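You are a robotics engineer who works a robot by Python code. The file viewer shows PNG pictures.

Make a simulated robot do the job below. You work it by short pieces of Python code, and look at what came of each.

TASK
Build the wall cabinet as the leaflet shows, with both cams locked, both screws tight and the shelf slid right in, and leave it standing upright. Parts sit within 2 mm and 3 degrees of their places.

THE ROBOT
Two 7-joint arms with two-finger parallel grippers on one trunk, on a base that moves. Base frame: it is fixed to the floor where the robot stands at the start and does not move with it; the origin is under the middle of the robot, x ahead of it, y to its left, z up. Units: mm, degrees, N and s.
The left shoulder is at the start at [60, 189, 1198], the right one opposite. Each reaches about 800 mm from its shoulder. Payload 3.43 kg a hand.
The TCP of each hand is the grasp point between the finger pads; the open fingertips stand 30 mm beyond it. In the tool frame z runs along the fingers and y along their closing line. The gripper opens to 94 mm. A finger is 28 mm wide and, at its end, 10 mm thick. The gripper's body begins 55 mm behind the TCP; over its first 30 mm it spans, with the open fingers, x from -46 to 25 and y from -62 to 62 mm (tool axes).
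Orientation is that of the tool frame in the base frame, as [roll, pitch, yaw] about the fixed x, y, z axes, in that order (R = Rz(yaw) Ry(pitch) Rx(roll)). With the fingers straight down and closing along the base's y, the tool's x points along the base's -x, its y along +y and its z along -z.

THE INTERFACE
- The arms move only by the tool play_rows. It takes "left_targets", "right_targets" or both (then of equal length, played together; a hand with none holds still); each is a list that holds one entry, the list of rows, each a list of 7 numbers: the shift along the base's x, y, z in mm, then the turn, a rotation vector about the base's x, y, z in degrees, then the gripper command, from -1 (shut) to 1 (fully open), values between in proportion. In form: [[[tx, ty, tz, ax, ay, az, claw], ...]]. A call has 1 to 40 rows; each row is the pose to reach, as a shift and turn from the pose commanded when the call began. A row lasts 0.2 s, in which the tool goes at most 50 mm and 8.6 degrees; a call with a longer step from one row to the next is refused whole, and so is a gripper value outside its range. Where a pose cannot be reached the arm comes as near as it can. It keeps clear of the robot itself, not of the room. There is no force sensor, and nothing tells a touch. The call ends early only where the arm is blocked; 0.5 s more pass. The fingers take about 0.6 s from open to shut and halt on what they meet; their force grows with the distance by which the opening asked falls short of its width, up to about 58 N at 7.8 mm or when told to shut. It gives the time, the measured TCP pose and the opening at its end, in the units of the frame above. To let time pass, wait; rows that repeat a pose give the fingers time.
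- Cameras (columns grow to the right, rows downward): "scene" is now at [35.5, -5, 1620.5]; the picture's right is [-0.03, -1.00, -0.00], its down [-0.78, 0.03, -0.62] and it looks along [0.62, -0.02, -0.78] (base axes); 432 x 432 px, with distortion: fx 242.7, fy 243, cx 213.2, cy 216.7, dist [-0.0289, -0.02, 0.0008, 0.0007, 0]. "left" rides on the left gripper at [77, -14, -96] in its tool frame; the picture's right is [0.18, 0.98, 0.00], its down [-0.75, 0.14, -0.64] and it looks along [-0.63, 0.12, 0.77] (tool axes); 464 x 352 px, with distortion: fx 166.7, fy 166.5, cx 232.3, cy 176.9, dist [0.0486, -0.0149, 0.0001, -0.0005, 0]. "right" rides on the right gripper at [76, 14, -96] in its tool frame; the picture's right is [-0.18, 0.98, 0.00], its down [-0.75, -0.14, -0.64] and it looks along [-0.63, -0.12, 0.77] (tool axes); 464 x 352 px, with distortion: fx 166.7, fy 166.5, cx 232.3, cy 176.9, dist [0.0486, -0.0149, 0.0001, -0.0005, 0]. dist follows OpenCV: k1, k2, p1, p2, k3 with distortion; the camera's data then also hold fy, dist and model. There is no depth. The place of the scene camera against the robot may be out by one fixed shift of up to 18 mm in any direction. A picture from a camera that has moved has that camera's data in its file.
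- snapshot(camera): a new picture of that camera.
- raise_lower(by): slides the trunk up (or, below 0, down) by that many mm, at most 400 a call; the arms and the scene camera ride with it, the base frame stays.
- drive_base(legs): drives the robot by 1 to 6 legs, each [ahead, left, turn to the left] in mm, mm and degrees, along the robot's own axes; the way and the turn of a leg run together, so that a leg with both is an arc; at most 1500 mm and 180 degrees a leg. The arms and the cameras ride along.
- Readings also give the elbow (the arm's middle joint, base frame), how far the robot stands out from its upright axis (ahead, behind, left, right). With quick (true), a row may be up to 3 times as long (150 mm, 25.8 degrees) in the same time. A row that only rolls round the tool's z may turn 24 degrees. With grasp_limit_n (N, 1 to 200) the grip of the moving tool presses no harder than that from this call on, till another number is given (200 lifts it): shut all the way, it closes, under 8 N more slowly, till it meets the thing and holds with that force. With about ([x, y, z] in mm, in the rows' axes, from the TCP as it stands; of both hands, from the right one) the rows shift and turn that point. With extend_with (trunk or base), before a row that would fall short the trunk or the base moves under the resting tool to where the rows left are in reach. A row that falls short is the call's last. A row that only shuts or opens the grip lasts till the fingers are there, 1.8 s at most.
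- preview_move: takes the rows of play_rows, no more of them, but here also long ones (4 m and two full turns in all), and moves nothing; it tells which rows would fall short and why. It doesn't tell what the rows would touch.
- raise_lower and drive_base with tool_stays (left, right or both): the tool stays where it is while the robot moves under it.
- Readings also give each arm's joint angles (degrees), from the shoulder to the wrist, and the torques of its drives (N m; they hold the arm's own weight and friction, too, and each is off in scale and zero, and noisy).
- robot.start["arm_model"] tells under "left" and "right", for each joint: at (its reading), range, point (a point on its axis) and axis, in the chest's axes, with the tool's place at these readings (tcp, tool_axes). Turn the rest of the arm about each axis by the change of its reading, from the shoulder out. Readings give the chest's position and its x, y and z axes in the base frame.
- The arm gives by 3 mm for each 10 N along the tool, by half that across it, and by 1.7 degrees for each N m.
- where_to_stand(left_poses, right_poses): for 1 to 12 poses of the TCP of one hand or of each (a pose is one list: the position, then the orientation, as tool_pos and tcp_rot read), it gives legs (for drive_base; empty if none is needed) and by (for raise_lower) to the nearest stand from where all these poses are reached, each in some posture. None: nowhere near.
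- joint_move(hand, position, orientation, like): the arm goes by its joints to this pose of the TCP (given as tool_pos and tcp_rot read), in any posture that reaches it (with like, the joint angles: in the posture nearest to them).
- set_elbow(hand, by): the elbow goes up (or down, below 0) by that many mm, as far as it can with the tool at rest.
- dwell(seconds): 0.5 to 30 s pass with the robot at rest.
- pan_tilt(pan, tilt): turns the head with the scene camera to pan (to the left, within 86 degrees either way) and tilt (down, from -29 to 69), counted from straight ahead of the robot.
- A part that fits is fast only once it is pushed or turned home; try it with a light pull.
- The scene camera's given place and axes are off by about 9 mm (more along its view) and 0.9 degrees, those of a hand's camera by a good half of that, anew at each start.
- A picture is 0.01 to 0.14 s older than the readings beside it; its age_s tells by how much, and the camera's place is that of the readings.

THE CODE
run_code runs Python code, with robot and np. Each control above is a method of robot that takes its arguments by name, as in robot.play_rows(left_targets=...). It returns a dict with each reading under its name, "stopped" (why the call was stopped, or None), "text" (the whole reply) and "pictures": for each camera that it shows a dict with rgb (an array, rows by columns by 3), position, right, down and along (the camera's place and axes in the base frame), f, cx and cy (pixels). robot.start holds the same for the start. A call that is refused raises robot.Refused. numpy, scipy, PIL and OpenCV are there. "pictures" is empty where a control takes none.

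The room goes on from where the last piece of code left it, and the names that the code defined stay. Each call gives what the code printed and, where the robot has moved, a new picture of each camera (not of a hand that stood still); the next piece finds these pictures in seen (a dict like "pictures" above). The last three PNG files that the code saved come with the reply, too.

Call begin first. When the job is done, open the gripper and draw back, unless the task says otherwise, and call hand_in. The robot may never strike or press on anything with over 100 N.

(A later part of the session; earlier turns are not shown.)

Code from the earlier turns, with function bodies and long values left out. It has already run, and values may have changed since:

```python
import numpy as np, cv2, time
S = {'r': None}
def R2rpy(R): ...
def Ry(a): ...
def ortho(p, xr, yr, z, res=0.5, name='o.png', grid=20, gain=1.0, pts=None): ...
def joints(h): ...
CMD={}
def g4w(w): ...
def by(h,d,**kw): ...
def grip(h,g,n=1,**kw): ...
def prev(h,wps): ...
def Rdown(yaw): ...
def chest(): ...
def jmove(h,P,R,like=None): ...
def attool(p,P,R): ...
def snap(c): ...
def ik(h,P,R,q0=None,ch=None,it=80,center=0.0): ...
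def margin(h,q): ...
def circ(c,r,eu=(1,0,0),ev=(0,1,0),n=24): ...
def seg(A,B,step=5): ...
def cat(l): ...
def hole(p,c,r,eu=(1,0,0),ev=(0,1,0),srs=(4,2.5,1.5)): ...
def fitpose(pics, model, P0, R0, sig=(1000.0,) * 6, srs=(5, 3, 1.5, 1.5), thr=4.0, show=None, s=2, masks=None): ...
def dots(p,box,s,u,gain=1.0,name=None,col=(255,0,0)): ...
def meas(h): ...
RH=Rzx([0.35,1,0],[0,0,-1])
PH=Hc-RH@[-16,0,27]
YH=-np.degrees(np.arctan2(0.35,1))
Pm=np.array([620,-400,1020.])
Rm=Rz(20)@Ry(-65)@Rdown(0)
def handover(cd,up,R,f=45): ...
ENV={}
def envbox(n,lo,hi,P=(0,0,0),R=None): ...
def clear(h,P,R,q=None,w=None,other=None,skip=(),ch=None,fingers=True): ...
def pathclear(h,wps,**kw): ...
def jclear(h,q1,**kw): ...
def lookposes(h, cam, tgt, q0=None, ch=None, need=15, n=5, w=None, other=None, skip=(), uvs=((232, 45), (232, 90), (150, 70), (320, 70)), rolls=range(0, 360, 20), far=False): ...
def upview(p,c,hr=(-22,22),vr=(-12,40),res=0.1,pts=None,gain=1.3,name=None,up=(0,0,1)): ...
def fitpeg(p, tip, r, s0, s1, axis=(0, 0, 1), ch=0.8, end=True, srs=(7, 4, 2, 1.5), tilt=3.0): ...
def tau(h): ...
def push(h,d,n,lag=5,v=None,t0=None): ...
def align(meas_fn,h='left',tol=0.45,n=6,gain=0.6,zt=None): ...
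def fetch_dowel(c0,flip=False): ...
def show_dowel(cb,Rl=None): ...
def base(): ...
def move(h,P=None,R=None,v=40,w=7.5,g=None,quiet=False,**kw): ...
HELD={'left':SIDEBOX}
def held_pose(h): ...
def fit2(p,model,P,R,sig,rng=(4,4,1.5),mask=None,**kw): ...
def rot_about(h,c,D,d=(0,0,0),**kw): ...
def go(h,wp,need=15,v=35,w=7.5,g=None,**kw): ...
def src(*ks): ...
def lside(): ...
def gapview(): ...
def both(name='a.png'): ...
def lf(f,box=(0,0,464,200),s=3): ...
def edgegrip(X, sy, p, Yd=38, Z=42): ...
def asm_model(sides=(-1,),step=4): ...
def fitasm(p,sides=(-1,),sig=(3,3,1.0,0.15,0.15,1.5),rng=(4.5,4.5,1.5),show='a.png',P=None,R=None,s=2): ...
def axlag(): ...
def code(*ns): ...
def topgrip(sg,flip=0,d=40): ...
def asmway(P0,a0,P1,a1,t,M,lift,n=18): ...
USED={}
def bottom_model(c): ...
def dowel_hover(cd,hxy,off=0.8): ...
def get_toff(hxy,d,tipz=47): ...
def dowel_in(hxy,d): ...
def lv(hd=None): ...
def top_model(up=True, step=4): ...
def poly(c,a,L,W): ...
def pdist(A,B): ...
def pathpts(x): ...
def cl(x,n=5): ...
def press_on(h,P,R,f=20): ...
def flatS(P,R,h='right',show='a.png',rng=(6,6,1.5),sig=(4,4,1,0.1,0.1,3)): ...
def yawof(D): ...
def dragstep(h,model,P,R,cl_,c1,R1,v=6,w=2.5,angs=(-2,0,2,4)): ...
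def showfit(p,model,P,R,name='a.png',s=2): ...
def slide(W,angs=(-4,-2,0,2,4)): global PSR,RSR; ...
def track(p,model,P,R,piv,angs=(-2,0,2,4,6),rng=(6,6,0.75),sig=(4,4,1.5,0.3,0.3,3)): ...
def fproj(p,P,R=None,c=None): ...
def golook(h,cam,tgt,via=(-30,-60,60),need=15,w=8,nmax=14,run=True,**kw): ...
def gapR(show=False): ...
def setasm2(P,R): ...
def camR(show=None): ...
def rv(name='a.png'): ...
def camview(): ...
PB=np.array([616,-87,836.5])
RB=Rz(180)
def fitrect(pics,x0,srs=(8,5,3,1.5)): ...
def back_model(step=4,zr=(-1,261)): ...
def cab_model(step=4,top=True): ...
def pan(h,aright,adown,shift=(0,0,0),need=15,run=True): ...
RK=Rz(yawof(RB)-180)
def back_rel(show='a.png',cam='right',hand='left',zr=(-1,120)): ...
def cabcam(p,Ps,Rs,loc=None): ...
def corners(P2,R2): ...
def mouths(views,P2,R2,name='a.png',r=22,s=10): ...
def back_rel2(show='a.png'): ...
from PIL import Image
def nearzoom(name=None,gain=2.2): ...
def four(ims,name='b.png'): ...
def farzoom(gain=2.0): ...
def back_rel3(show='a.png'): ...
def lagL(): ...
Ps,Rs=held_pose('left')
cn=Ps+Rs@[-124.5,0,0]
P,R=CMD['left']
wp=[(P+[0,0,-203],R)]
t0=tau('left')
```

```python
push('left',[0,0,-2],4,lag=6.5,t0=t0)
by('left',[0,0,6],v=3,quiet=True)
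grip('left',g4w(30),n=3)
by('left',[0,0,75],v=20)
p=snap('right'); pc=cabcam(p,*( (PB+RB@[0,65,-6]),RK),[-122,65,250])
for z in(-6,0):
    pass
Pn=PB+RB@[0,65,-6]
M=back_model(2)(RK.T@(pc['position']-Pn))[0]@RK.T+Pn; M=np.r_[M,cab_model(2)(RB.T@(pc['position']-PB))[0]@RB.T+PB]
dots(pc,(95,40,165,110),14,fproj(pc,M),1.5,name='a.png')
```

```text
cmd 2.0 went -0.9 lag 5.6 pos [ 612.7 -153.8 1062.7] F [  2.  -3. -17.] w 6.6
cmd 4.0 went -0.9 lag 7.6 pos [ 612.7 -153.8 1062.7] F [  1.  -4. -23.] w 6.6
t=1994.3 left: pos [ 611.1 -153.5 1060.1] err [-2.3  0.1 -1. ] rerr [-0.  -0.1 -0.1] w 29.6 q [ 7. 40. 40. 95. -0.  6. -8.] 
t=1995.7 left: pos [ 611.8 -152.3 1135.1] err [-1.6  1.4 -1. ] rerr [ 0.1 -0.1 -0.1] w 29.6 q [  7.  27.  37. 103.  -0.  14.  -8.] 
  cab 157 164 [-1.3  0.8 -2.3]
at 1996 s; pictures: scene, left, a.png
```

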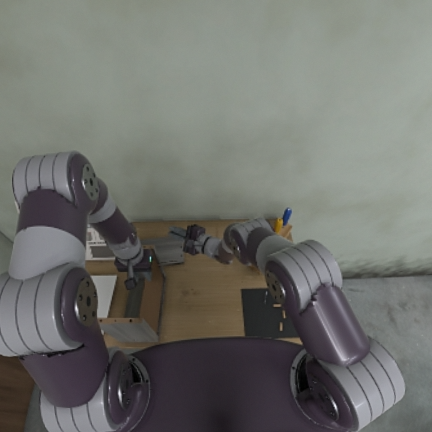

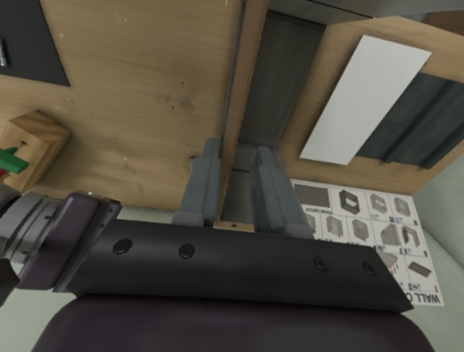

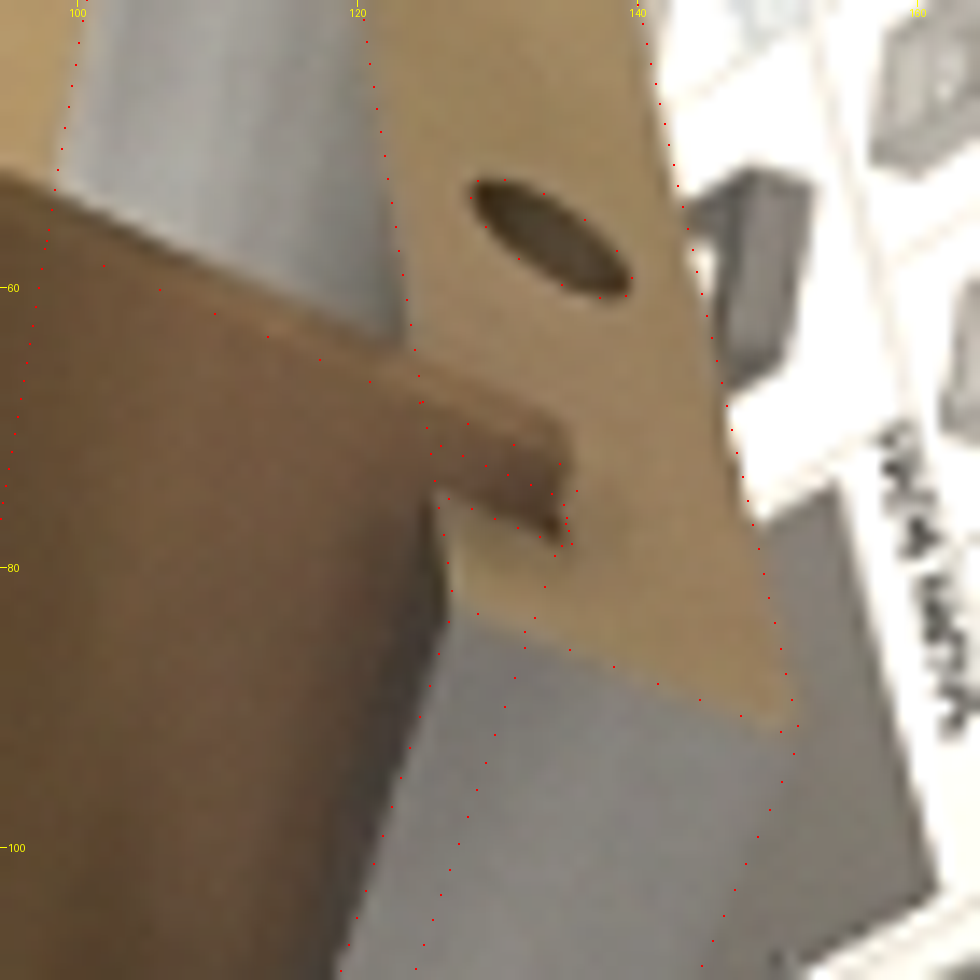

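```python
import linecache
import re
def fsrc(name):
    res=None
    for k in sorted([k for k in linecache.cache if re.fullmatch(r'code\d+',k)],key=lambda s:int(s[4:])):
        L=linecache.cache[k][2]
        for i,l in enumerate(L):
            if l.startswith(f'def {name}('):
                j=i+1
                while j<len(L) and (L[j].startswith((' ','\t')) or not L[j].strip()): j+=1
                res=f'# {k}\n'+''.join(L[i:j]).rstrip()
    print(res or f'{name}: none')
for n in ['measure_b','handover','pickflat','finddowel','fitpeg','upview','clear']: fsrc(n)
```

```text
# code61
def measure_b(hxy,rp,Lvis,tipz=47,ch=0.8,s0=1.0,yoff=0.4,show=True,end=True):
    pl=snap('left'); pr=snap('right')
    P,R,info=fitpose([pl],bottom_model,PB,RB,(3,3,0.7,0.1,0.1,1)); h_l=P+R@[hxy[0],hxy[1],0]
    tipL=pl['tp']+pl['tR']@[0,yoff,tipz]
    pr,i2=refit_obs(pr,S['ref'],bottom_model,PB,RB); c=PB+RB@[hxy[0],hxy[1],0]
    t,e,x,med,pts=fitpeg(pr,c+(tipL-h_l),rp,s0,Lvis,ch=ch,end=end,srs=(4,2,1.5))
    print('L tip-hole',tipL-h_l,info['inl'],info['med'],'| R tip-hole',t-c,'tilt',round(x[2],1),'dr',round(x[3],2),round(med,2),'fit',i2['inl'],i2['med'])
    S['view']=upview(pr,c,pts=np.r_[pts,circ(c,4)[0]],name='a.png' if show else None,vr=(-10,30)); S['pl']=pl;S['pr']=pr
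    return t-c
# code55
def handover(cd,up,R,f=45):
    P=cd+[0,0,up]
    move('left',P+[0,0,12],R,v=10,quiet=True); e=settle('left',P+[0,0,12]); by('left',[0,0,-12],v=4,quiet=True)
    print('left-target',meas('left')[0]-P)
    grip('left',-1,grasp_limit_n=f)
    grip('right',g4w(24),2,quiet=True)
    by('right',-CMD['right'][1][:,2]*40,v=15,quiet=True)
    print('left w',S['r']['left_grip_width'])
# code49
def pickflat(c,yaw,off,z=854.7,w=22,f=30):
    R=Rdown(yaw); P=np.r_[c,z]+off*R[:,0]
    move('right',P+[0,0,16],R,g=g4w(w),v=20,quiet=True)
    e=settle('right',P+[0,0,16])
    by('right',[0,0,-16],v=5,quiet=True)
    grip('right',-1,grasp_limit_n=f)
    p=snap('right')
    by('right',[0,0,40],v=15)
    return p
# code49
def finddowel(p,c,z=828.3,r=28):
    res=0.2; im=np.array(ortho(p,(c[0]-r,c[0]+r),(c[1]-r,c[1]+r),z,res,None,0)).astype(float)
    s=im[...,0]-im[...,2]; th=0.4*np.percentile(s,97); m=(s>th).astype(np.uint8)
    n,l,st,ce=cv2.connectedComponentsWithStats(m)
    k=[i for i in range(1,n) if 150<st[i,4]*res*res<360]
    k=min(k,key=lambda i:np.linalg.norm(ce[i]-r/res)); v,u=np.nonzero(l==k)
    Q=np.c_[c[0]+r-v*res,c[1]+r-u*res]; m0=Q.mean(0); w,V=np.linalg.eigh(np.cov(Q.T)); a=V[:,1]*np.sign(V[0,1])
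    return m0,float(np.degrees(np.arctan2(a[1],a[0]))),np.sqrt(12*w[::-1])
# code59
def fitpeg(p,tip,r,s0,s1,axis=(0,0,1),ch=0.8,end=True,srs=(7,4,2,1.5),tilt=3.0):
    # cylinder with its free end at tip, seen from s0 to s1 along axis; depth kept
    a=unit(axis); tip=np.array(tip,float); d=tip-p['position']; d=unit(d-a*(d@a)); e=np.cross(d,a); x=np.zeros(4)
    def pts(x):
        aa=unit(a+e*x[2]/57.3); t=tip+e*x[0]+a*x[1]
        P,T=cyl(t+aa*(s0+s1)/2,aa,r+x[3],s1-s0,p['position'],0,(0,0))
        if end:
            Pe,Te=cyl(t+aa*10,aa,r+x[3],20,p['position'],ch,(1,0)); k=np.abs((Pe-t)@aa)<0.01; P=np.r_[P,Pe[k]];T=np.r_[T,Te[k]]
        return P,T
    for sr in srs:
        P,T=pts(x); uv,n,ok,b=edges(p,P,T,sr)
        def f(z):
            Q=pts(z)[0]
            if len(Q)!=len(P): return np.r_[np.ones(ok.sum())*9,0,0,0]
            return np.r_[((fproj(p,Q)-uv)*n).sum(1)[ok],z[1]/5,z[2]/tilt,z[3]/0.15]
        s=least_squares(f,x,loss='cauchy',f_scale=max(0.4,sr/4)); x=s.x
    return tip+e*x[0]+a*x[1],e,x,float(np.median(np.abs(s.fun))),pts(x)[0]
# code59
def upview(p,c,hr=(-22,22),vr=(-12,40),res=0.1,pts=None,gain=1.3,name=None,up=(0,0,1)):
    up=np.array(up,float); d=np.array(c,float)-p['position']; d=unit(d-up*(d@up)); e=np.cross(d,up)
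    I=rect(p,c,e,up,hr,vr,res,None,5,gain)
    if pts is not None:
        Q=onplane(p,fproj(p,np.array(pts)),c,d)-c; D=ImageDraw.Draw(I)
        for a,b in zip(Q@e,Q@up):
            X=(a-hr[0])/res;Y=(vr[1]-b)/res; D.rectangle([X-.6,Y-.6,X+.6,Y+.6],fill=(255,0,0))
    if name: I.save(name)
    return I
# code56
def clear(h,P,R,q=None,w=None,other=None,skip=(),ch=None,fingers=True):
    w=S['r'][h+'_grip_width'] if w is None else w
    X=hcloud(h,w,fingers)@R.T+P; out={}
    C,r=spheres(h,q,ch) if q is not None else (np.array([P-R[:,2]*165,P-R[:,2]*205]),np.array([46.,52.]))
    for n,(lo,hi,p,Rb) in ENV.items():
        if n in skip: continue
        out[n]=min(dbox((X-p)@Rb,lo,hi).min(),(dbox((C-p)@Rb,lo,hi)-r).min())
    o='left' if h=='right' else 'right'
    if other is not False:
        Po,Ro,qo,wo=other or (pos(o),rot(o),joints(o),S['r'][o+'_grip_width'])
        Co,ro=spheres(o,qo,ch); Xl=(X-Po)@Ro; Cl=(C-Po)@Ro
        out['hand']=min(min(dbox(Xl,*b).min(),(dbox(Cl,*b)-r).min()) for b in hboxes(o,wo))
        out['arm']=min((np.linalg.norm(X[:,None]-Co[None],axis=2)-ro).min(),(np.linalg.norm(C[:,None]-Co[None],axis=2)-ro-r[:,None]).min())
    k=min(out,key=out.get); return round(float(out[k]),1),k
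at 1996 s; pictures: none, as the robot has not moved
```

```python
fsrc('fitpose'); fsrc('lookposes'); fsrc('hmask'); fsrc('cab_model'); fsrc('setasm2'); fsrc('hole')
print(Pm,Rm,YH,USED,base(),chest()[0] if isinstance(chest(),tuple) else chest())
```

```text
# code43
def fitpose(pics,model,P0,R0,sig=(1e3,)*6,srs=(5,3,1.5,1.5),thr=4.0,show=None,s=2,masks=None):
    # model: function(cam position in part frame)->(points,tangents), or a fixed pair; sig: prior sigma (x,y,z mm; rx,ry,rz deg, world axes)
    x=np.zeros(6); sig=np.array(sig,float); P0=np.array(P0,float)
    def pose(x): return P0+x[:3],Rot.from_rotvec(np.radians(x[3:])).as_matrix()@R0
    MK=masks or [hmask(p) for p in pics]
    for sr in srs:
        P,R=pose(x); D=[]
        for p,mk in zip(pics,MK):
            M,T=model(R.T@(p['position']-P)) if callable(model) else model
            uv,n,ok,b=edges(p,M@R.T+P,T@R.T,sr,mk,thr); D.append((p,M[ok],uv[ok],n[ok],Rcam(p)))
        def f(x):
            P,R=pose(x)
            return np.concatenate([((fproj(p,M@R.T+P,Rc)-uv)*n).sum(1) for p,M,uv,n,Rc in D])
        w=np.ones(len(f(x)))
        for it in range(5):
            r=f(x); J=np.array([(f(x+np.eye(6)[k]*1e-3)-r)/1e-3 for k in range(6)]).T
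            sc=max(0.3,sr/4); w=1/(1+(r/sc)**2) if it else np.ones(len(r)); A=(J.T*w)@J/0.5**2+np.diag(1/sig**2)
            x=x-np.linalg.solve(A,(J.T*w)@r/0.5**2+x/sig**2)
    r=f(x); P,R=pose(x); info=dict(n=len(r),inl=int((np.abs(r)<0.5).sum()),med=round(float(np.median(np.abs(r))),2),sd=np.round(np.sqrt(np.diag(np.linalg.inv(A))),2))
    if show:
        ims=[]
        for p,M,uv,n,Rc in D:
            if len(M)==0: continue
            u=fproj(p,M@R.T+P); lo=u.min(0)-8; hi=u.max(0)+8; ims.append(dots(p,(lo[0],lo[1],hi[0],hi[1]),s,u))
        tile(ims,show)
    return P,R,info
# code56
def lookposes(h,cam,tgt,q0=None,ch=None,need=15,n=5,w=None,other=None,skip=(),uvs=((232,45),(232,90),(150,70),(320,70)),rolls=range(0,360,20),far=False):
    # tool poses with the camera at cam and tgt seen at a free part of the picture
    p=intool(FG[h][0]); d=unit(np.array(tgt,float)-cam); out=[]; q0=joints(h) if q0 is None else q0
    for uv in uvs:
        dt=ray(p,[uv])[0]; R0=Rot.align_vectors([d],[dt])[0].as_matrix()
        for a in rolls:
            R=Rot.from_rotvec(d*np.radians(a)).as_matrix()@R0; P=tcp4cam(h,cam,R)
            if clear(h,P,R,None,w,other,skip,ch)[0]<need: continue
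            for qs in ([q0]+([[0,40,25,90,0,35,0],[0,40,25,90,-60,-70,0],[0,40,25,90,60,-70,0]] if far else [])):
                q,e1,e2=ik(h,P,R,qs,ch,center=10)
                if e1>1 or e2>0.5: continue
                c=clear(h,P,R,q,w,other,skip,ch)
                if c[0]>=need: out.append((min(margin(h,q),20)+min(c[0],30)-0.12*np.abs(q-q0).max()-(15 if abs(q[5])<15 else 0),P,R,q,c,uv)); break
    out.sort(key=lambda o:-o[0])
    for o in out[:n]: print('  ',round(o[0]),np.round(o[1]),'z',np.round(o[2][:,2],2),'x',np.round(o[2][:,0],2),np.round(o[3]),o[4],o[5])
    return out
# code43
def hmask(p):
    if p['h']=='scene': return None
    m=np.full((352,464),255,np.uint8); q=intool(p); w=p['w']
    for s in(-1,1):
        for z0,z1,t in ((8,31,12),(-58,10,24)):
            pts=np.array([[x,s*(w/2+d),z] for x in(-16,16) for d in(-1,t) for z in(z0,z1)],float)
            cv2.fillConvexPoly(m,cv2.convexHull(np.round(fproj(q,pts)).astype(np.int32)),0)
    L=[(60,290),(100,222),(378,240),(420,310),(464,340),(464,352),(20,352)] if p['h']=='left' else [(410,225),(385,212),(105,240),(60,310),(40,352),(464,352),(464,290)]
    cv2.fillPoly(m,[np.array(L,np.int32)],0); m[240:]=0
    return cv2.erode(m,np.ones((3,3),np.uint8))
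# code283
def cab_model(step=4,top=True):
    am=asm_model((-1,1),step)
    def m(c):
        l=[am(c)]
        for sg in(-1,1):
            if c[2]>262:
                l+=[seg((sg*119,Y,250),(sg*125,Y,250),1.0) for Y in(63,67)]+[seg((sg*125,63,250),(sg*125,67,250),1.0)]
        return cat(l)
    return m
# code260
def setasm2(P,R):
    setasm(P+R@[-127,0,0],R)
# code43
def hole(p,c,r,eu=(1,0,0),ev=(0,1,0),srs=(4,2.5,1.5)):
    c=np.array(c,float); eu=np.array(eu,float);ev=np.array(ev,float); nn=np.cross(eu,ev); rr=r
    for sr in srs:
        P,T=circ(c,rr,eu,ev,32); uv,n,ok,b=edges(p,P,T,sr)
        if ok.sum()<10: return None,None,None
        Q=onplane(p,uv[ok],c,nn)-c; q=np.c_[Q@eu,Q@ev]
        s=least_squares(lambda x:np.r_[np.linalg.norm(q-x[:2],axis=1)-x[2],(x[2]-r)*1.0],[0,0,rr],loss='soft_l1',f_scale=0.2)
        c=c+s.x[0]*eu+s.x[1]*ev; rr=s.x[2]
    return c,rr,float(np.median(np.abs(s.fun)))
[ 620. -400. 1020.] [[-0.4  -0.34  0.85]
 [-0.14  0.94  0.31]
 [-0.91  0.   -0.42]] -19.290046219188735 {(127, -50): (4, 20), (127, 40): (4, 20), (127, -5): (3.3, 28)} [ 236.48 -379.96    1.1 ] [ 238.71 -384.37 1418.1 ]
at 1996 s; pictures: none, as the robot has not moved
```

```python
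DOW={}
HOLES=[(X,Y,4.0 if Y!=-5 else 2.5) for X in(127,-127) for Y in(-50,-5,40)]
def marks(step=2.5,holes=True,sides=(1,-1)):
    def m(c):
        l=[]
        for sg in sides:
            l+=[seg((sg*135,-75,250),(sg*135,75,250),step),seg((sg*119,-75,250),(sg*119,58,250),step),seg((sg*119,-75,250),(sg*135,-75,250),step/2),seg((sg*119,75,250),(sg*135,75,250),step/2)]
        if holes:
            for X,Y,r in HOLES:
                if (X,Y) not in DOW and np.sign(X) in sides: l.append(circ((X,Y,250),r,n=20))
        return cat(l)
    return m
go('left',[(np.array([640,-90,1260.]),Rdown(0))],g=g4w(26))
pl=snap('left')
P,R,i=fit2(pl,marks(),PB,RB,(3,3,1.5,0.15,0.15,1.0),(4.5,4.5,1.5)); print(P-PB,R2rpy(R@RB.T),i)
showfit(pl,marks(),P,R,'a.png',s=2)
```

```text
(59.1, 'hand') margin 20 [ 16.  16.  25. 103.  -0.  35. -17.] 
t=1997.1 left: pos [ 640.   -88.3 1260.6] err [0.  1.7 0.6] rerr [-0.5 -0.2 -0.1] w 25.4 q [ 17.  16.  26. 103.   1.  35. -18.] 
[ 0.    2.27 -0.04] [ 0.    0.   -0.17] {'n': 48, 'inl': 48, 'med': 0.11, 'sd': array([1.04, 1.43, 1.39, 0.15, 0.15, 0.61])}
at 1997 s; pictures: scene, left, a.png
```

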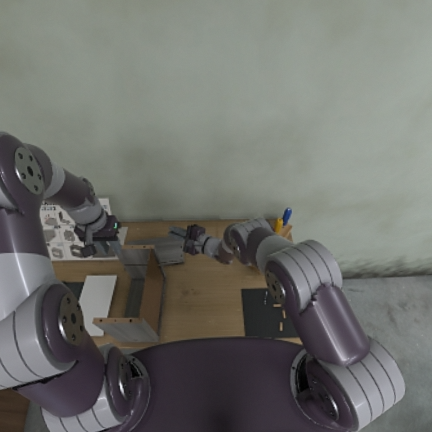

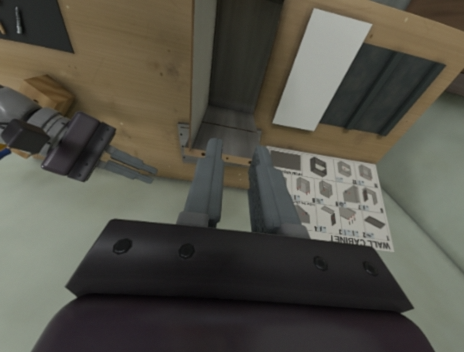

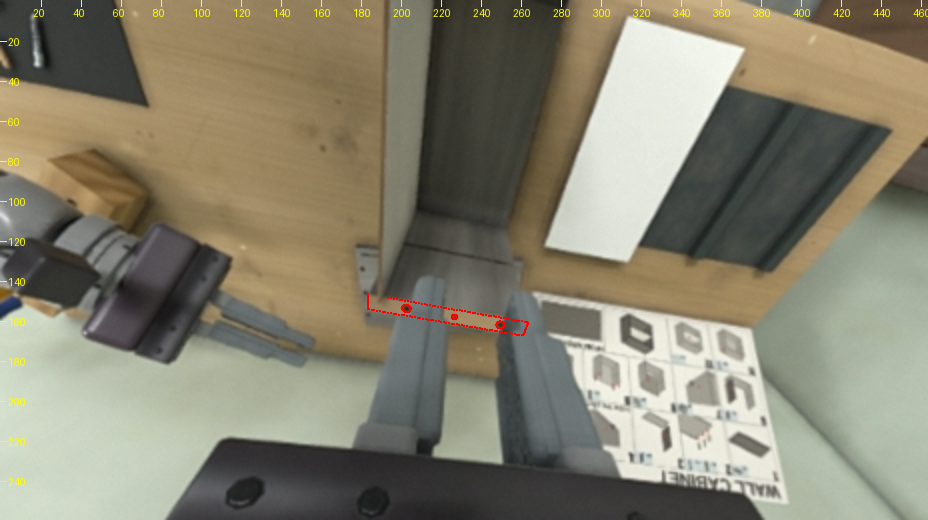

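```python
PB=PB+[0,2.0,0]; setasm2(PB,RB)
envbox('back',(-124.5,63,0),(124.5,67,256),PB,RB)
def hw(X,Y,Z=250): return PB+RB@[X,Y,Z]
OBS={}
for X,Y in[(-127,-50),(-127,40),(127,-50),(127,40)]:
    P=hw(X,Y)+[0,0,47+6]; q,e1,e2=ik('left',P,Rdown(0),joints('left'),center=10); print((X,Y),P.round(),q.round(),round(e1,1),margin('left',q))
    cam=hw(X+np.sign(X)*8,Y)+[0,-105 if Y<0 else -95,40]
    o=lookposes('right',cam,hw(X,Y)+[0,0,5],w=8,need=15,n=3,other=(P,Rdown(0),q,10),uvs=((232,60),(150,70),(320,70),(110,110),(360,110)))
    OBS[X,Y]=o
```

```text
PB [611.8  -88.45 836.5 ] 179.33407688658485
(-127, -50) [ 739.  -40. 1140.] [ 18.  50.  19.  74.  -0.  36. -19.] 0.0 18.7705133765106
(-127, 40) [ 738. -130. 1140.] [ 7. 46. 22. 79. -0. 32. -8.] 0.0 22.635753090126443
(127, -50) [ 485.  -37. 1140.] [ 39.  17.  44. 117.  -2.   2. -37.] 0.0 30.44155379502611
(127, 40) [ 484. -127. 1140.] [ 19.  13.  49. 123.   1.  -5. -20.] 0.0 23.5975513266185
at 1997 s; pictures: none, as the robot has not moved
```

```python
import time
print(ENV.keys()); 
for X,Y in[(-127,-50),(-127,40),(127,-50),(127,40)]:
    t=time.time()
    P=hw(X,Y)+[0,0,47+6]; q,e1,e2=ik('left',P,Rdown(0),joints('left'),center=10); print((X,Y))
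    cam=hw(X+np.sign(X)*10,Y)+[0,-135,45]
    o=lookposes('right',cam,hw(X,Y)+[0,0,5],w=8,need=10,n=3,other=(P,Rdown(0),q,10),uvs=((232,40),(130,70),(340,70)),rolls=range(0,360,15))
    OBS[X,Y]=o; print(time.time()-t)
```

```text
dict_keys(['table', 'bottom', 'top', 'mat', 'white', 'tools', 'leaflet', 'wall', 'sL', 'sR', 'back'])
(-127, -50)
0.4904916286468506
(-127, 40)
   13 [ 683. -199. 1057.] z [ 0.1   0.74 -0.67] x [0.96 0.1  0.25] [-31.  54.  70.  21.  90.  35. 121.] (10.0, 'back') (130, 70)
   -2 [ 699. -202. 1044.] z [ 0.21  0.76 -0.62] x [0.86 0.16 0.49] [-30.  59.  77.   5.  97.  33. 104.] (11.5, 'back') (130, 70)
0.4865398406982422
(127, -50)
   9 [ 403.  -85. 1095.] z [-0.04  0.73 -0.69] x [ 0.94 -0.2  -0.27] [-71.  30.  80.  47. 142.  26. 131.] (16.1, 'hand') (130, 70)
   4 [ 409.  -91. 1076.] z [ 0.08  0.71 -0.7 ] x [ 0.99 -0.13 -0.02] [-74.  31.  84.  42. 163.  24. 101.] (27.1, 'sR') (130, 70)
0.28787708282470703
(127, 40)
   33 [ 553. -173. 1137.] z [0.05 0.98 0.19] x [-1.    0.04  0.05] [-38.  66.  59.  50. -48. -98.  97.] (20.9, 'back') (130, 70)
   28 [ 543. -168. 1154.] z [-0.07  0.98  0.17] x [-0.98 -0.04 -0.2 ] [-37.  62.  58.  52. -55. -96.  84.] (15.8, 'hand') (130, 70)
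   23 [ 559. -179. 1118.] z [0.17 0.97 0.18] x [-0.95  0.11  0.29] [-40.  69.  59.  49. -39. -99. 109.] (11.3, 'back') (130, 70)
0.43044424057006836
at 1997 s; pictures: none, as the robot has not moved
```

```python
import io,contextlib
def quiet(f,*a,**k):
    with contextlib.redirect_stdout(io.StringIO()): return f(*a,**k)
def findobs(tgt,other,azs,els=(22,35),ds=(125,150),q0=None,need=14,uvs=((232,45),(130,70),(340,70)),h='right',ch=None,skip=(),n=4):
    res=[]
    for az in azs:
        for el in els:
            for d in ds:
                cam=tgt+d*np.array([np.cos(np.radians(el))*np.cos(np.radians(az)),np.cos(np.radians(el))*np.sin(np.radians(az)),np.sin(np.radians(el))])
                for o in lookposes(h,cam,tgt,q0=q0,ch=ch,w=8,need=need,n=0,other=other,uvs=uvs,rolls=range(0,360,20),skip=skip)[:2]:
                    res.append((o[0]-0.2*(d-125),az,el,d)+o[1:])
    res.sort(key=lambda r:-r[0])
    for r in res[:n]: print('  ',round(r[0]),r[1:4],r[4].round(),'z',r[5][:,2].round(2),'x',r[5][:,0].round(2),r[6].round(),r[7],r[8])
    return res
for X,Y in[(-127,-50),(-127,40),(127,-50),(127,40)]:
    P=hw(X,Y)+[0,0,47+6]; q,e1,e2=ik('left',P,Rdown(0),joints('left'),center=10); print((X,Y))
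    OBS[X,Y]=findobs(hw(X,Y)+[0,0,5],(P,Rdown(0),q,10),(-120,-105,-90,-75,-60))
```

```text
(-127, -50)
   28 (-105, 22, 150) [ 796. -107. 1114.] z [ 0.2   0.9  -0.38] x [-0.98  0.17 -0.12] [-31.  94.   5.  32. -78. -43. 135.] (17.9, 'sL') (232, 45)
   27 (-105, 22, 150) [ 793.  -97. 1137.] z [ 0.2   0.9  -0.39] x [-0.9   0.02 -0.43] [-32.  88.  10.  34. -78. -42. 116.] (17.0, 'hand') (232, 45)
   10 (-105, 35, 150) [ 791. -113. 1106.] z [ 0.17  0.81 -0.56] x [-0.93  0.32  0.17] [-32.  92.  -2.  42. -93. -36. 166.] (15.8, 'sL') (232, 45)
(-127, 40)
   47 (-105, 22, 125) [ 800. -191. 1081.] z [ 0.53  0.85 -0.  ] x [-0.63  0.4   0.67] [-27.  95.  19.  38. -33. -67. 146.] (31.5, 'sL') (130, 70)
   47 (-120, 22, 125) [ 792. -193. 1120.] z [0.56 0.82 0.09] x [-0.81  0.53  0.25] [-28.  85.  31.  39. -28. -73. 116.] (34.8, 'sL') (130, 70)
   47 (-120, 22, 125) [ 782. -195. 1087.] z [ 0.43  0.83 -0.37] x [-0.86  0.5   0.13] [-27.  72.  34.  47. -46. -48. 118.] (29.7, 'sL') (232, 45)
   46 (-105, 22, 125) [ 806. -182. 1107.] z [0.41 0.91 0.07] x [-0.85  0.34  0.41] [-25. 101.  12.  34. -44. -69. 137.] (39.2, 'sL') (130, 70)
(127, -50)
   31 (-60, 35, 150) [ 563.  -28. 1154.] z [-0.52  0.84 -0.13] x [-0.85 -0.52  0.04] [-44.  93.   8.  33. -86. -76. 138.] (21.2, 'hand') (130, 70)
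   29 (-60, 22, 125) [ 560.  -23. 1110.] z [-0.5   0.78 -0.38] x [-0.78 -0.59 -0.2 ] [-46.  94.   7.  32. -98. -65. 130.] (16.0, 'back') (232, 45)
   25 (-60, 22, 125) [ 568.  -35. 1084.] z [-0.29  0.55 -0.78] x [-0.6  -0.74 -0.29] [ -51.   81.   11.   40. -125.  -44.  136.] (15.8, 'hand') (340, 70)
   23 (-60, 22, 150) [ 571.  -43. 1120.] z [-0.5   0.78 -0.38] x [-0.78 -0.59 -0.2 ] [-44.  87.  13.  35. -98. -66. 127.] (15.0, 'back') (232, 45)
(127, 40)
   39 (-120, 35, 150) [ 527. -211. 1126.] z [ 0.64  0.76 -0.16] x [-0.66  0.64  0.4 ] [-64.  48.  65.  79.  14. -93. 117.] (31.0, 'back') (130, 70)
   38 (-120, 35, 150) [ 453. -213. 1064.] z [-0.08  0.7  -0.7 ] x [-0.59  0.54  0.61] [-51.  45.  51.  90. -41. -50. 143.] (27.8, 'hand') (340, 70)
   38 (-120, 22, 150) [ 427. -188. 1045.] z [-0.03  0.93 -0.36] x [-0.31  0.34  0.89] [-54.  63.  53.  79. -34. -81. 154.] (28.6, 'sR') (340, 70)
   37 (-105, 35, 150) [ 518. -221. 1081.] z [ 0.62  0.7  -0.35] x [-0.19  0.57  0.8 ] [-66.  51.  63.  80.  17. -82. 153.] (29.1, 'hand') (130, 70)
at 1997 s; pictures: none, as the robot has not moved
```

```python
SH=np.array([63,-83,280.]); PH2=PH+SH; Pm2=Pm+SH; PD2=np.array([540,-490,990.])+SH
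P,R=CMD['right']
wp=[(P+[-30,-70,60],R),(Pm2,Rm)]; print(pathclear('right',wp,w=8),prev('right',wp))
q=ik('right',PD2,Rdown(0),[0,10,20,115,0,35,0])[0]; print(q.round())
for c in[(519,-634),(565,-655),(650,-638),(601,-633)]:
    qq=q
    for z in(1200,1100,1000,900,854): qq,e1,e2=ik('right',np.r_[c[0]-16,c[1],z],Rdown(0),qq,center=10)
    print(c,qq.round(),round(e1,1),round(margin('right',qq)))
cd=PH2+RH@[16,0,27]; print(cd); ql=ik('left',cd+[0,0,32],Rdown(YH),joints('left'),center=10); print(ql[0].round(),ql[1:],margin('left',ql[0]))
qr=ik('right',PH2,RH,[0,10,40,110,0,-50,0],center=10); print(qr[0].round(),qr[1:],clear('right',PH2,RH,qr[0],8,other=(cd+[0,0,32],Rdown(YH),ql[0],26)))
```

```text
((72.0, 'tools'), 'ikerr', 0.0, 'margin', 1, array([ -6., -17.,  70., 110., -16., -49.,   5.])) every row is in reach
[  1.   9.  22. 118.   0.  30.  -1.]
(519, -634) [ 18.  80.  45.  73.  -0. -19. -16.] 0.0 50
(565, -655) [ 19.  80.  42.  67.  -1.  -9. -18.] 0.0 53
(650, -638) [ 12.  87.  28.  60.   2.   4. -13.] 0.0 51
(601, -633) [ 13.  82.  38.  65.  -2.  -4. -10.] 0.0 57
[ 623. -283. 1248.]
[-16.  14.  20. 111.  -0.  36.  -4.] (0.003504967171333214, 0.0012273844712530509) 19.350996770172372
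[-15.  28.  57.  98. -55. -92.  -2.] (0.001673208641472242, 0.0010638053892972198) (-6.0, 'hand')
at 1997 s; pictures: scene
```

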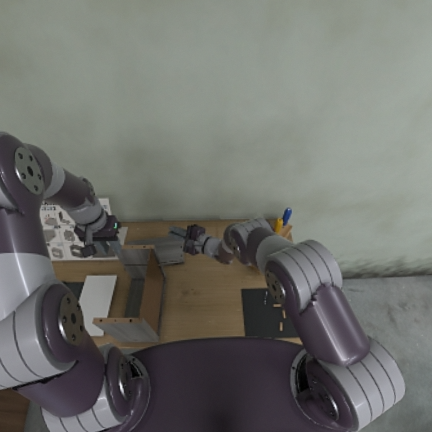

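```python
SH=np.array([63,-83,240.]); PH=np.array([551.08,-225.48,984.])+SH; Pm2=Pm+SH; PD2=np.array([540,-490,990.])+SH
def jgo(h,P,R,like,need=20):
    q=ik(h,P,R,like,center=10)[0]; c=jclear(h,q); print('jclear',c); assert (c[0] if np.isscalar(c[0]) else c[0][0])>need
    return jmove(h,P,R,like)
def obs_to_mat(back=(-30,-70,70)):
    P,R=CMD['right']
    go('right',[(P+back,R),(Pm2,Rm)],need=10)
    jgo('right',PD2,Rdown(0),[0,10,20,115,0,35,0])
def mat_to_hand(PH,RH):
    move('right',PD2,Rdown(0),quiet=True)
    jgo('right',Pm2,Rm,[0,10,40,110,0,-50,0]); go('right',[(PH,RH)])
obs_to_mat()
go('right',[(np.array([560,-645,960.]),Rdown(0))],g=g4w(50))
p=snap('right'); ortho(p,(480,690),(-760,-560),828.3,0.25,'a.png')
```

```text
(71.3, 'sL') margin 3 [ -6. -15.  81. 101. -15. -53.   4.] 
t=2001.6 right: pos [ 681.1 -481.5 1260.7] err [-1.9  1.5  0.7] rerr [-0.3  0.2  0.1] w 8.5 q [ -7.  -5.  70. 109. -13. -59.   1.] 
jclear (122.4, 'tools')
t=2003.5 right: pos [ 604.2 -573.1 1232.6] err [ 1.2 -0.1  2.6] rerr [ 0.2 -0.1 -0.2] w 8.5 q [  1.  13.  27. 117.   1.  23.  -0.] 
(92.0, 'mat') margin 20 [ 16.  42.  75.  62.   7.   1. -23.] 
t=2006.4 right: pos [ 559.1 -646.3  962. ] err [-0.9 -1.3  2. ] rerr [ 0.2 -0.  -0.2] w 49.6 q [ 16.  55.  47.  87.  -1.  -9. -14.]
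at 2006 s; pictures: scene, right, left, a.png
```

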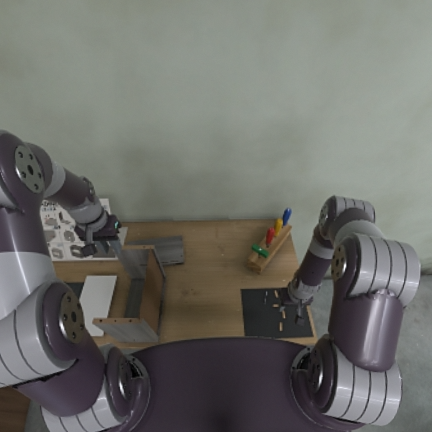

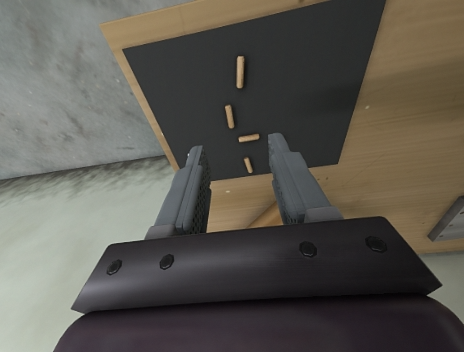

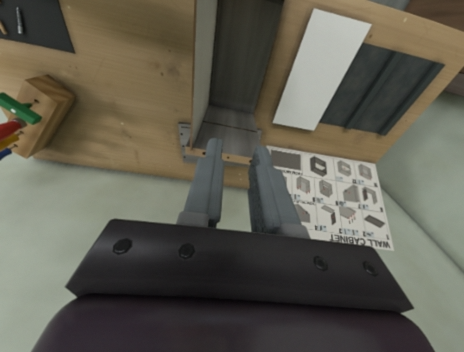

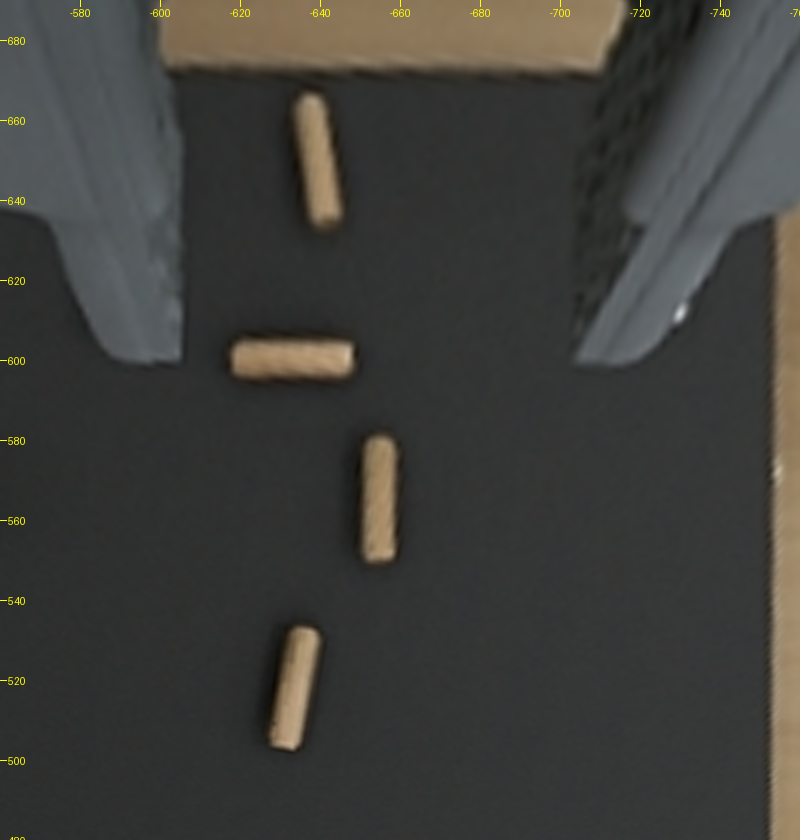

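```python
cb=fetch_dowel((519,-634))
go('left',[(np.array([630,-200,1310.]),Rdown(YH))],g=g4w(26))
cd=show_dowel(cb); print(cd)
```

```text
dowel [ 518.9 -634.2] -10.8 [31.44  8.36]
t=2011.3 right: pos [ 504.3 -630.3  854. ] err [0.4 0.9 2.1] rerr [0.1 0.3 0.1] w 6.1 q [ 16.  78.  49.  70.  -0. -17.  -5.] 
t=2012.3 right: pos [ 503.  -631.2  894.7] err [-0.8  0.   2.8] rerr [0.1 0.3 0.1] w 6.1 q [ 16.  69.  51.  79.  -0. -19.  -5.] 
in hand [-15.37  -0.69  25.65]
jclear (116.8, 'tools')
t=2017.4 right: pos [ 682.4 -481.3 1265.3] err [-0.6  1.7  5.3] rerr [0.1 0.  0.1] w 6.1 q [ -7.   8.  53. 119. -13. -65.   0.] 
(146.6, 'hand') margin 22 [-15.  35.  62.  88. -55. -93.  -4.] 
t=2020.1 right: pos [ 614.  -309.9 1229.6] err [-0.1 -1.4  5.6] rerr [0.  0.2 0.2] w 6.1 q [-15.  34.  62.  89. -55. -93.  -4.] 
(67.1, 'hand') margin 14 [ -2.   8.  22. 109.  -0.  41. -18.] 
t=2022.0 left: pos [ 628.9 -200.7 1309.6] err [-1.1 -0.7 -0.4] rerr [-0.2  0.2 -0.1] w 25.4 q [ -2.   8.  22. 109.   0.  41. -19.] 
[ 621.35 -285.89 1245.16]
at 2023 s; pictures: scene, right, left, a.png
```

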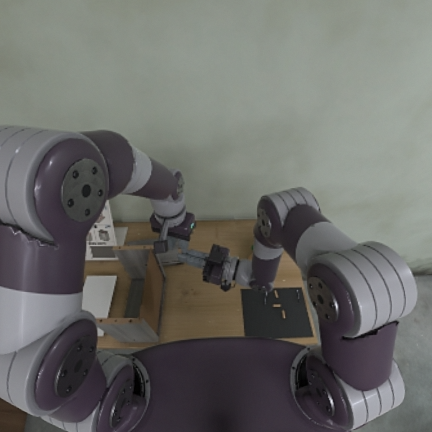

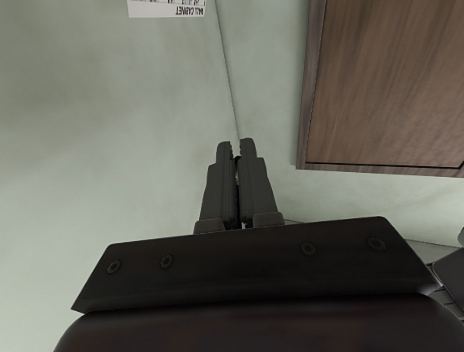

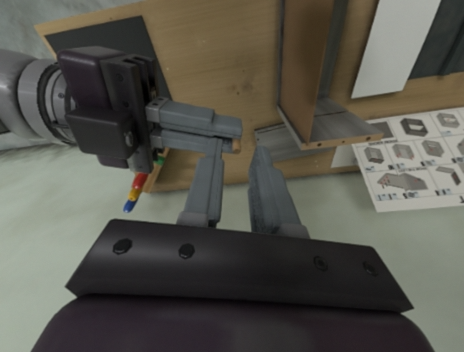

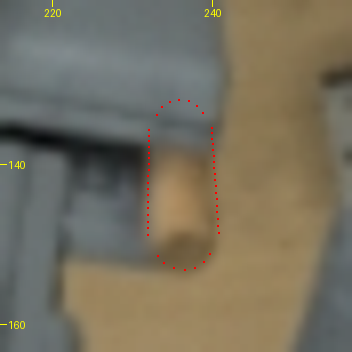

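```python
def take_dowel(cd,off=0.2):
    handover(cd+RH[:,2]*off,32,Rdown(YH),f=200)
    go('left',[(np.array([630,-170,1290.]),Rdown(0))],need=5)
take_dowel(cd)
X,Y=-127,-50; hl=hw(X,Y)
go('left',[(hl+[0,0,47+45],Rdown(0))])
o=OBS[X,Y][0]
for via in([-10,-110,60],[10,-130,40],[30,-100,30]):
    wp=[(o[4]+via,o[5]),(o[4],o[5])]; print(via,pathclear('right',wp,w=5),prev('right',wp))
```

```text
left-target [-1.15  1.14 -0.86]
t=2025.5 left: pos [ 620.7 -284.4 1277.5] err [-0.7  1.3  0.3] rerr [-0.2  0.3 -0.1] w 6.0 q [-16.  12.  25. 108.   0.  35.  -4.] 
left w 6.0
(40.1, 'hand') margin 18 [  3.  10.  24. 109.  -0.  37.  -4.] 
t=2029.3 left: pos [ 628.7 -172.4 1289.9] err [-1.3 -2.4 -0.1] rerr [-0.1  0.   0. ] w 6.0 q [  3.   9.  24. 109.   0.  37.  -4.] 
(61.0, 'sL') margin 15 [ 18.  45.  19.  76.  -0.  40. -19.] 
t=2031.6 left: pos [ 739.3  -39.  1179.7] err [-0.1  0.9  1.2] rerr [-0.1  0.   0. ] w 6.0 q [ 19.  45.  20.  76.   0.  40. -20.] 
[-10, -110, 60] ((17.9, 'sL'), 'ikerr', 0.0, 'margin', 23, array([-31.,  95.,   3.,  35., -77., -43., 133.])) every row is in reach
[10, -130, 40] ((17.9, 'sL'), 'ikerr', 0.0, 'margin', 23, array([-31.,  95.,   3.,  35., -77., -43., 133.])) every row is in reach
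[30, -100, 30] ((17.9, 'sL'), 'ikerr', 0.0, 'margin', 23, array([-31.,  95.,   3.,  35., -77., -43., 133.])) every row is in reach
at 2032 s; pictures: scene, right, left
```

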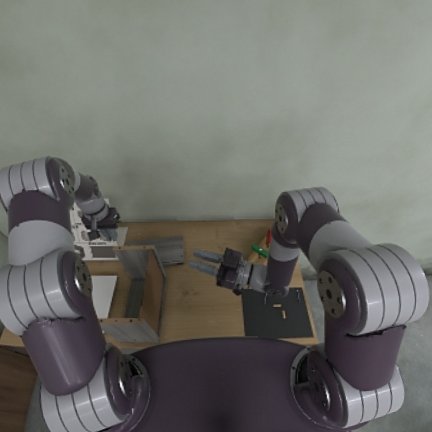

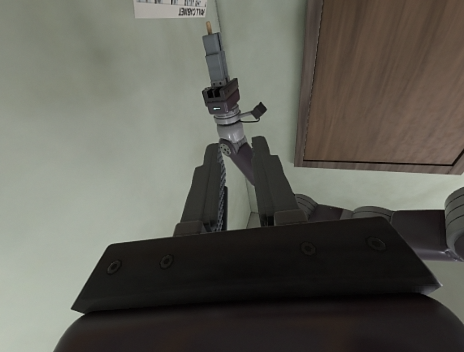

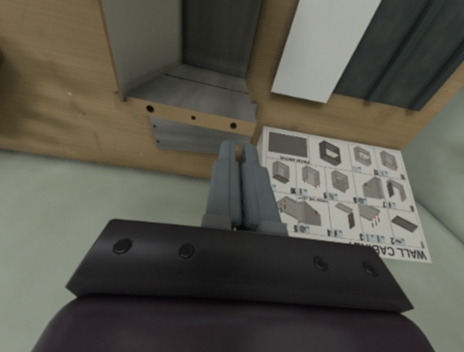

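```python
def to_obs2(o,via=(10,-110,50)):
    go('right',[(o[4]+via,o[5]),(o[4],o[5])],need=10,g=g4w(5),v=25)
def fit_marks(p,sg,sig=(3,3,1.0,0.1,0.1,0.6),P=None,R=None,mask=None,rng=(3.75,3.75,1.5)):
    return fit2(p,marks(1.5,sides=(sg,)),PB if P is None else P,RB if R is None else R,sig,rng,mask)
def Lmeas(X,Y,toff,pl=None):
    pl=pl or snap('left'); P,R,i=fit_marks(pl,np.sign(X),(3,3,0.7,0.1,0.1,0.6),rng=(3.75,3.75,0.75)); d=pl['tp']+pl['tR']@toff-(P+R@[X,Y,250]); S['pl']=pl; S['Lfit']=(P,R)
    print('L',d.round(2),i['inl'],i['n'],i['med']); return d
def Rref(X,Y):
    pr=snap('right'); P,R,i=fit_marks(pr,np.sign(X),(3,3,2,0.15,0.15,0.6),rng=(4.5,4.5,4.5)); c=P+R@[X,Y,250]
    c2,rr,md=hole(pr,c,4.0,srs=(2,1.5)); print('Rref',(c-hw(X,Y)).round(1),i['inl'],i['n'],i['med'],'hole',None if c2 is None else (c2-c).round(2),rr)
    S['ref']=pr; S['c']=c; S['Rfit']=(P,R); return pr
def Rmeas(d0,Lvis=15,rp=4,ch=0.8,s0=1.0,end=True):
    pr=attool(snap('right'),S['ref']['tp'],S['ref']['tR']); c=S['c']
    t,e,x,med,pts=fitpeg(pr,c+d0,rp,s0,Lvis,ch=ch,end=end,srs=(4,2,1.5))
    print('R lateral',round((t-c)@e,2),'e',e.round(2),'z',round((t-c)[2],2),'tilt',round(x[2],1),'dr',round(x[3],2),round(med,2))
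    S['view']=upview(pr,c,pts=np.r_[pts,circ(c,4)[0]],vr=(-10,34)); return t-c,e
to_obs2(o)
pr=Rref(X,Y); showfit(pr,marks(3,sides=(-1,)),*S['Rfit'],'b.png',s=2)
move('left',hl+[0,0,47+12],v=8,quiet=True)
toff=np.array([0,0.4,47.]); d=Lmeas(X,Y,toff); dr,e=Rmeas(d); S['view'].save('a.png')
showfit(S['pl'],marks(3,sides=(-1,)),*S['Lfit'],'c.png',s=2)
```

```text
(17.9, 'sL') margin 23 [-31.  95.   3.  35. -77. -43. 133.] 
t=2036.1 right: pos [ 795.6 -105.4 1118.5] err [-0.   1.8  4.3] rerr [0.  0.1 0.2] w 7.1 q [-31.  94.   3.  36. -76. -44. 133.] 
Rref [-0.6 -2.4 -2. ] 250 252 0.1 hole [-0.08 -0.02  0.  ] 3.866193232914293
L [-0.35 -0.63 11.32] 161 171 0.11
R lateral -0.0 e [ 0.96 -0.26  0.  ] z 12.27 tilt -0.0 dr -0.0 0.18
at 2038 s; pictures: scene, right, left, b.png, a.png, c.png
```

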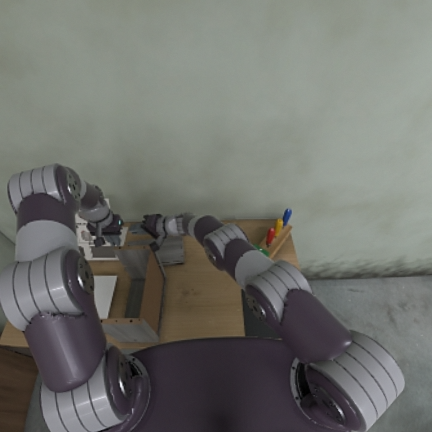

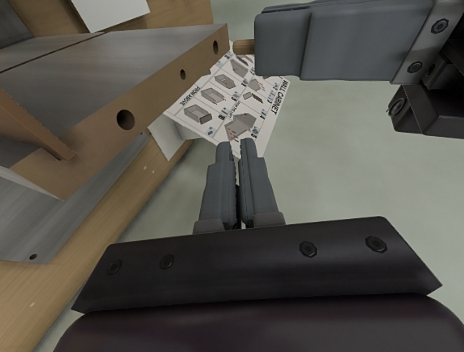

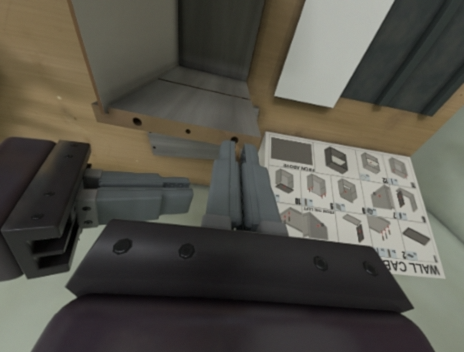

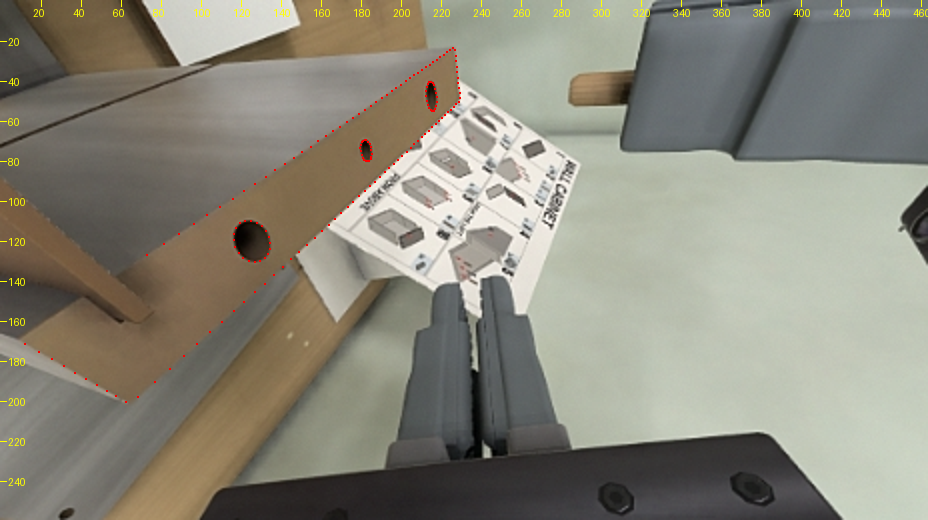

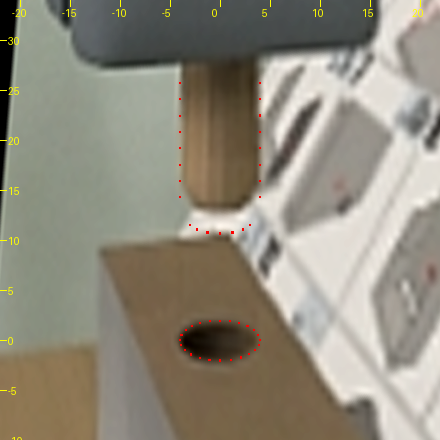

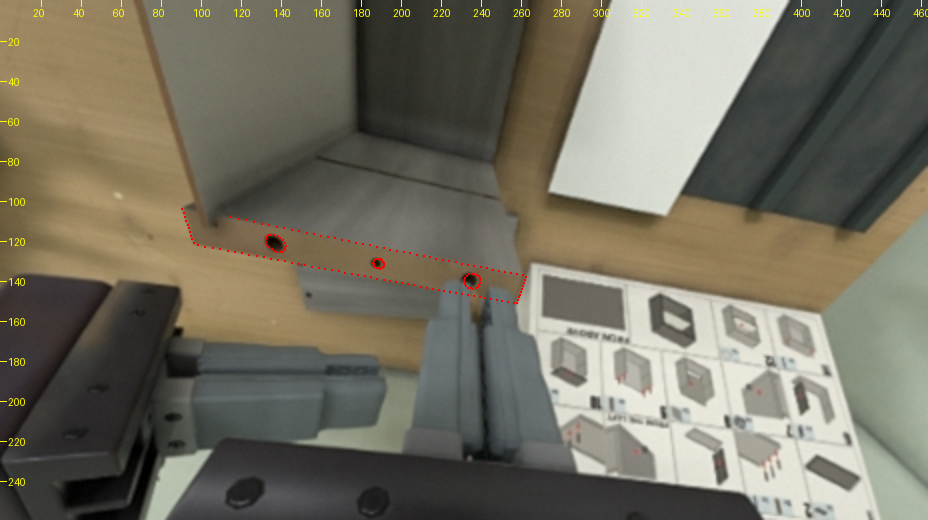

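```python
def upd_toff(toff,d,dr,e,z=True):
    dx=((dr-d)@e)/e[0]; return toff+S['pl']['tR'].T@[dx,0,(dr-d)[2] if z else 0]
toff[2]=44.0
d=Lmeas(X,Y,toff); dr,e=Rmeas(d,Lvis=13); toff=upd_toff(toff,d,dr,e); print(toff)
d=align(lambda:Lmeas(X,Y,toff),zt=3.5); dr,e=Rmeas(d,Lvis=13); S['view'].save('a.png')
```

```text
L [-0.45 -0.59 14.34] 163 174 0.11
R lateral 0.02 e [ 0.96 -0.26  0.  ] z 14.37 tilt -0.0 dr -0.0 0.12
[-0.31  0.4  43.96]
L [-0.06 -0.61 14.33] 172 179 0.1
L [-0.73  1.04  7.05] 135 143 0.09
L [0.13 0.85 5.28] 144 152 0.12
L [-0.82 -0.1   4.34] 149 157 0.16
L [-0.68 -0.48  2.54] 132 139 0.16
L [ 0.21 -0.24  3.54] 139 151 0.13
R lateral 1.47 e [ 0.96 -0.27  0.  ] z 1.61 tilt 0.2 dr -0.0 0.11
at 2042 s; pictures: scene, left, a.png
```

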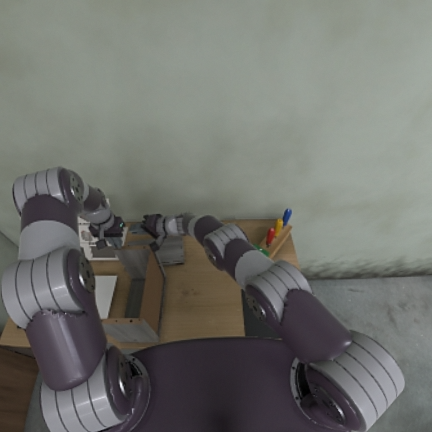

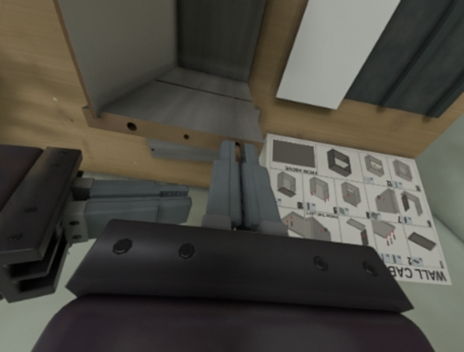

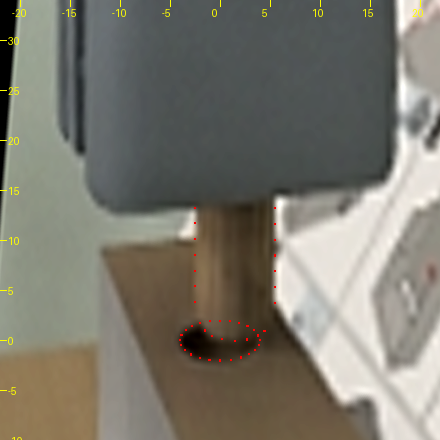

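```python
def both_meas(X,Y,toff,Lvis=13,rp=4,ch=0.8,s0=1.0,end=True):
    d=quiet(Lmeas,X,Y,toff)
    pr=attool(snap('right'),S['ref']['tp'],S['ref']['tR'])
    P,R,i=fitpose([pr],marks(1.5,sides=(np.sign(X),)),*S['Rfit'],(0.7,0.7,0.7,0.05,0.05,0.1),srs=(3,2,1.5)); c=P+R@[X,Y,250]
    t,e,x,med,pts=fitpeg(pr,c+d,rp,s0,Lvis,ch=ch,end=end,srs=(4,2,1.5))
    dx=((t-c-d)@e)/e[0]; r=np.array([d[0]+dx,d[1],(t-c)[2] if end else d[2]])
    print('d',r.round(2),'| L',d.round(1),'tilt',round(x[2],1),round(med,2),i['inl'],i['n'])
    S['view']=upview(pr,c,pts=np.r_[pts,circ(c,4)[0]],vr=(-10,34)); return r
d=align(lambda:both_meas(X,Y,toff),zt=None,gain=0.55); S['view'].save('a.png')
```

```text
d [ 1.58 -0.26  1.72] | L [ 0.2 -0.3  3.4] tilt 0.2 0.09 239 256
d [1.14 0.15 2.91] | L [-0.4  0.1  4.7] tilt 0.0 0.1 247 257
d [0.08 0.19 2.43] | L [-1.5  0.2  4.2] tilt -0.1 0.23 248 264
at 2043 s; pictures: scene, a.png
```

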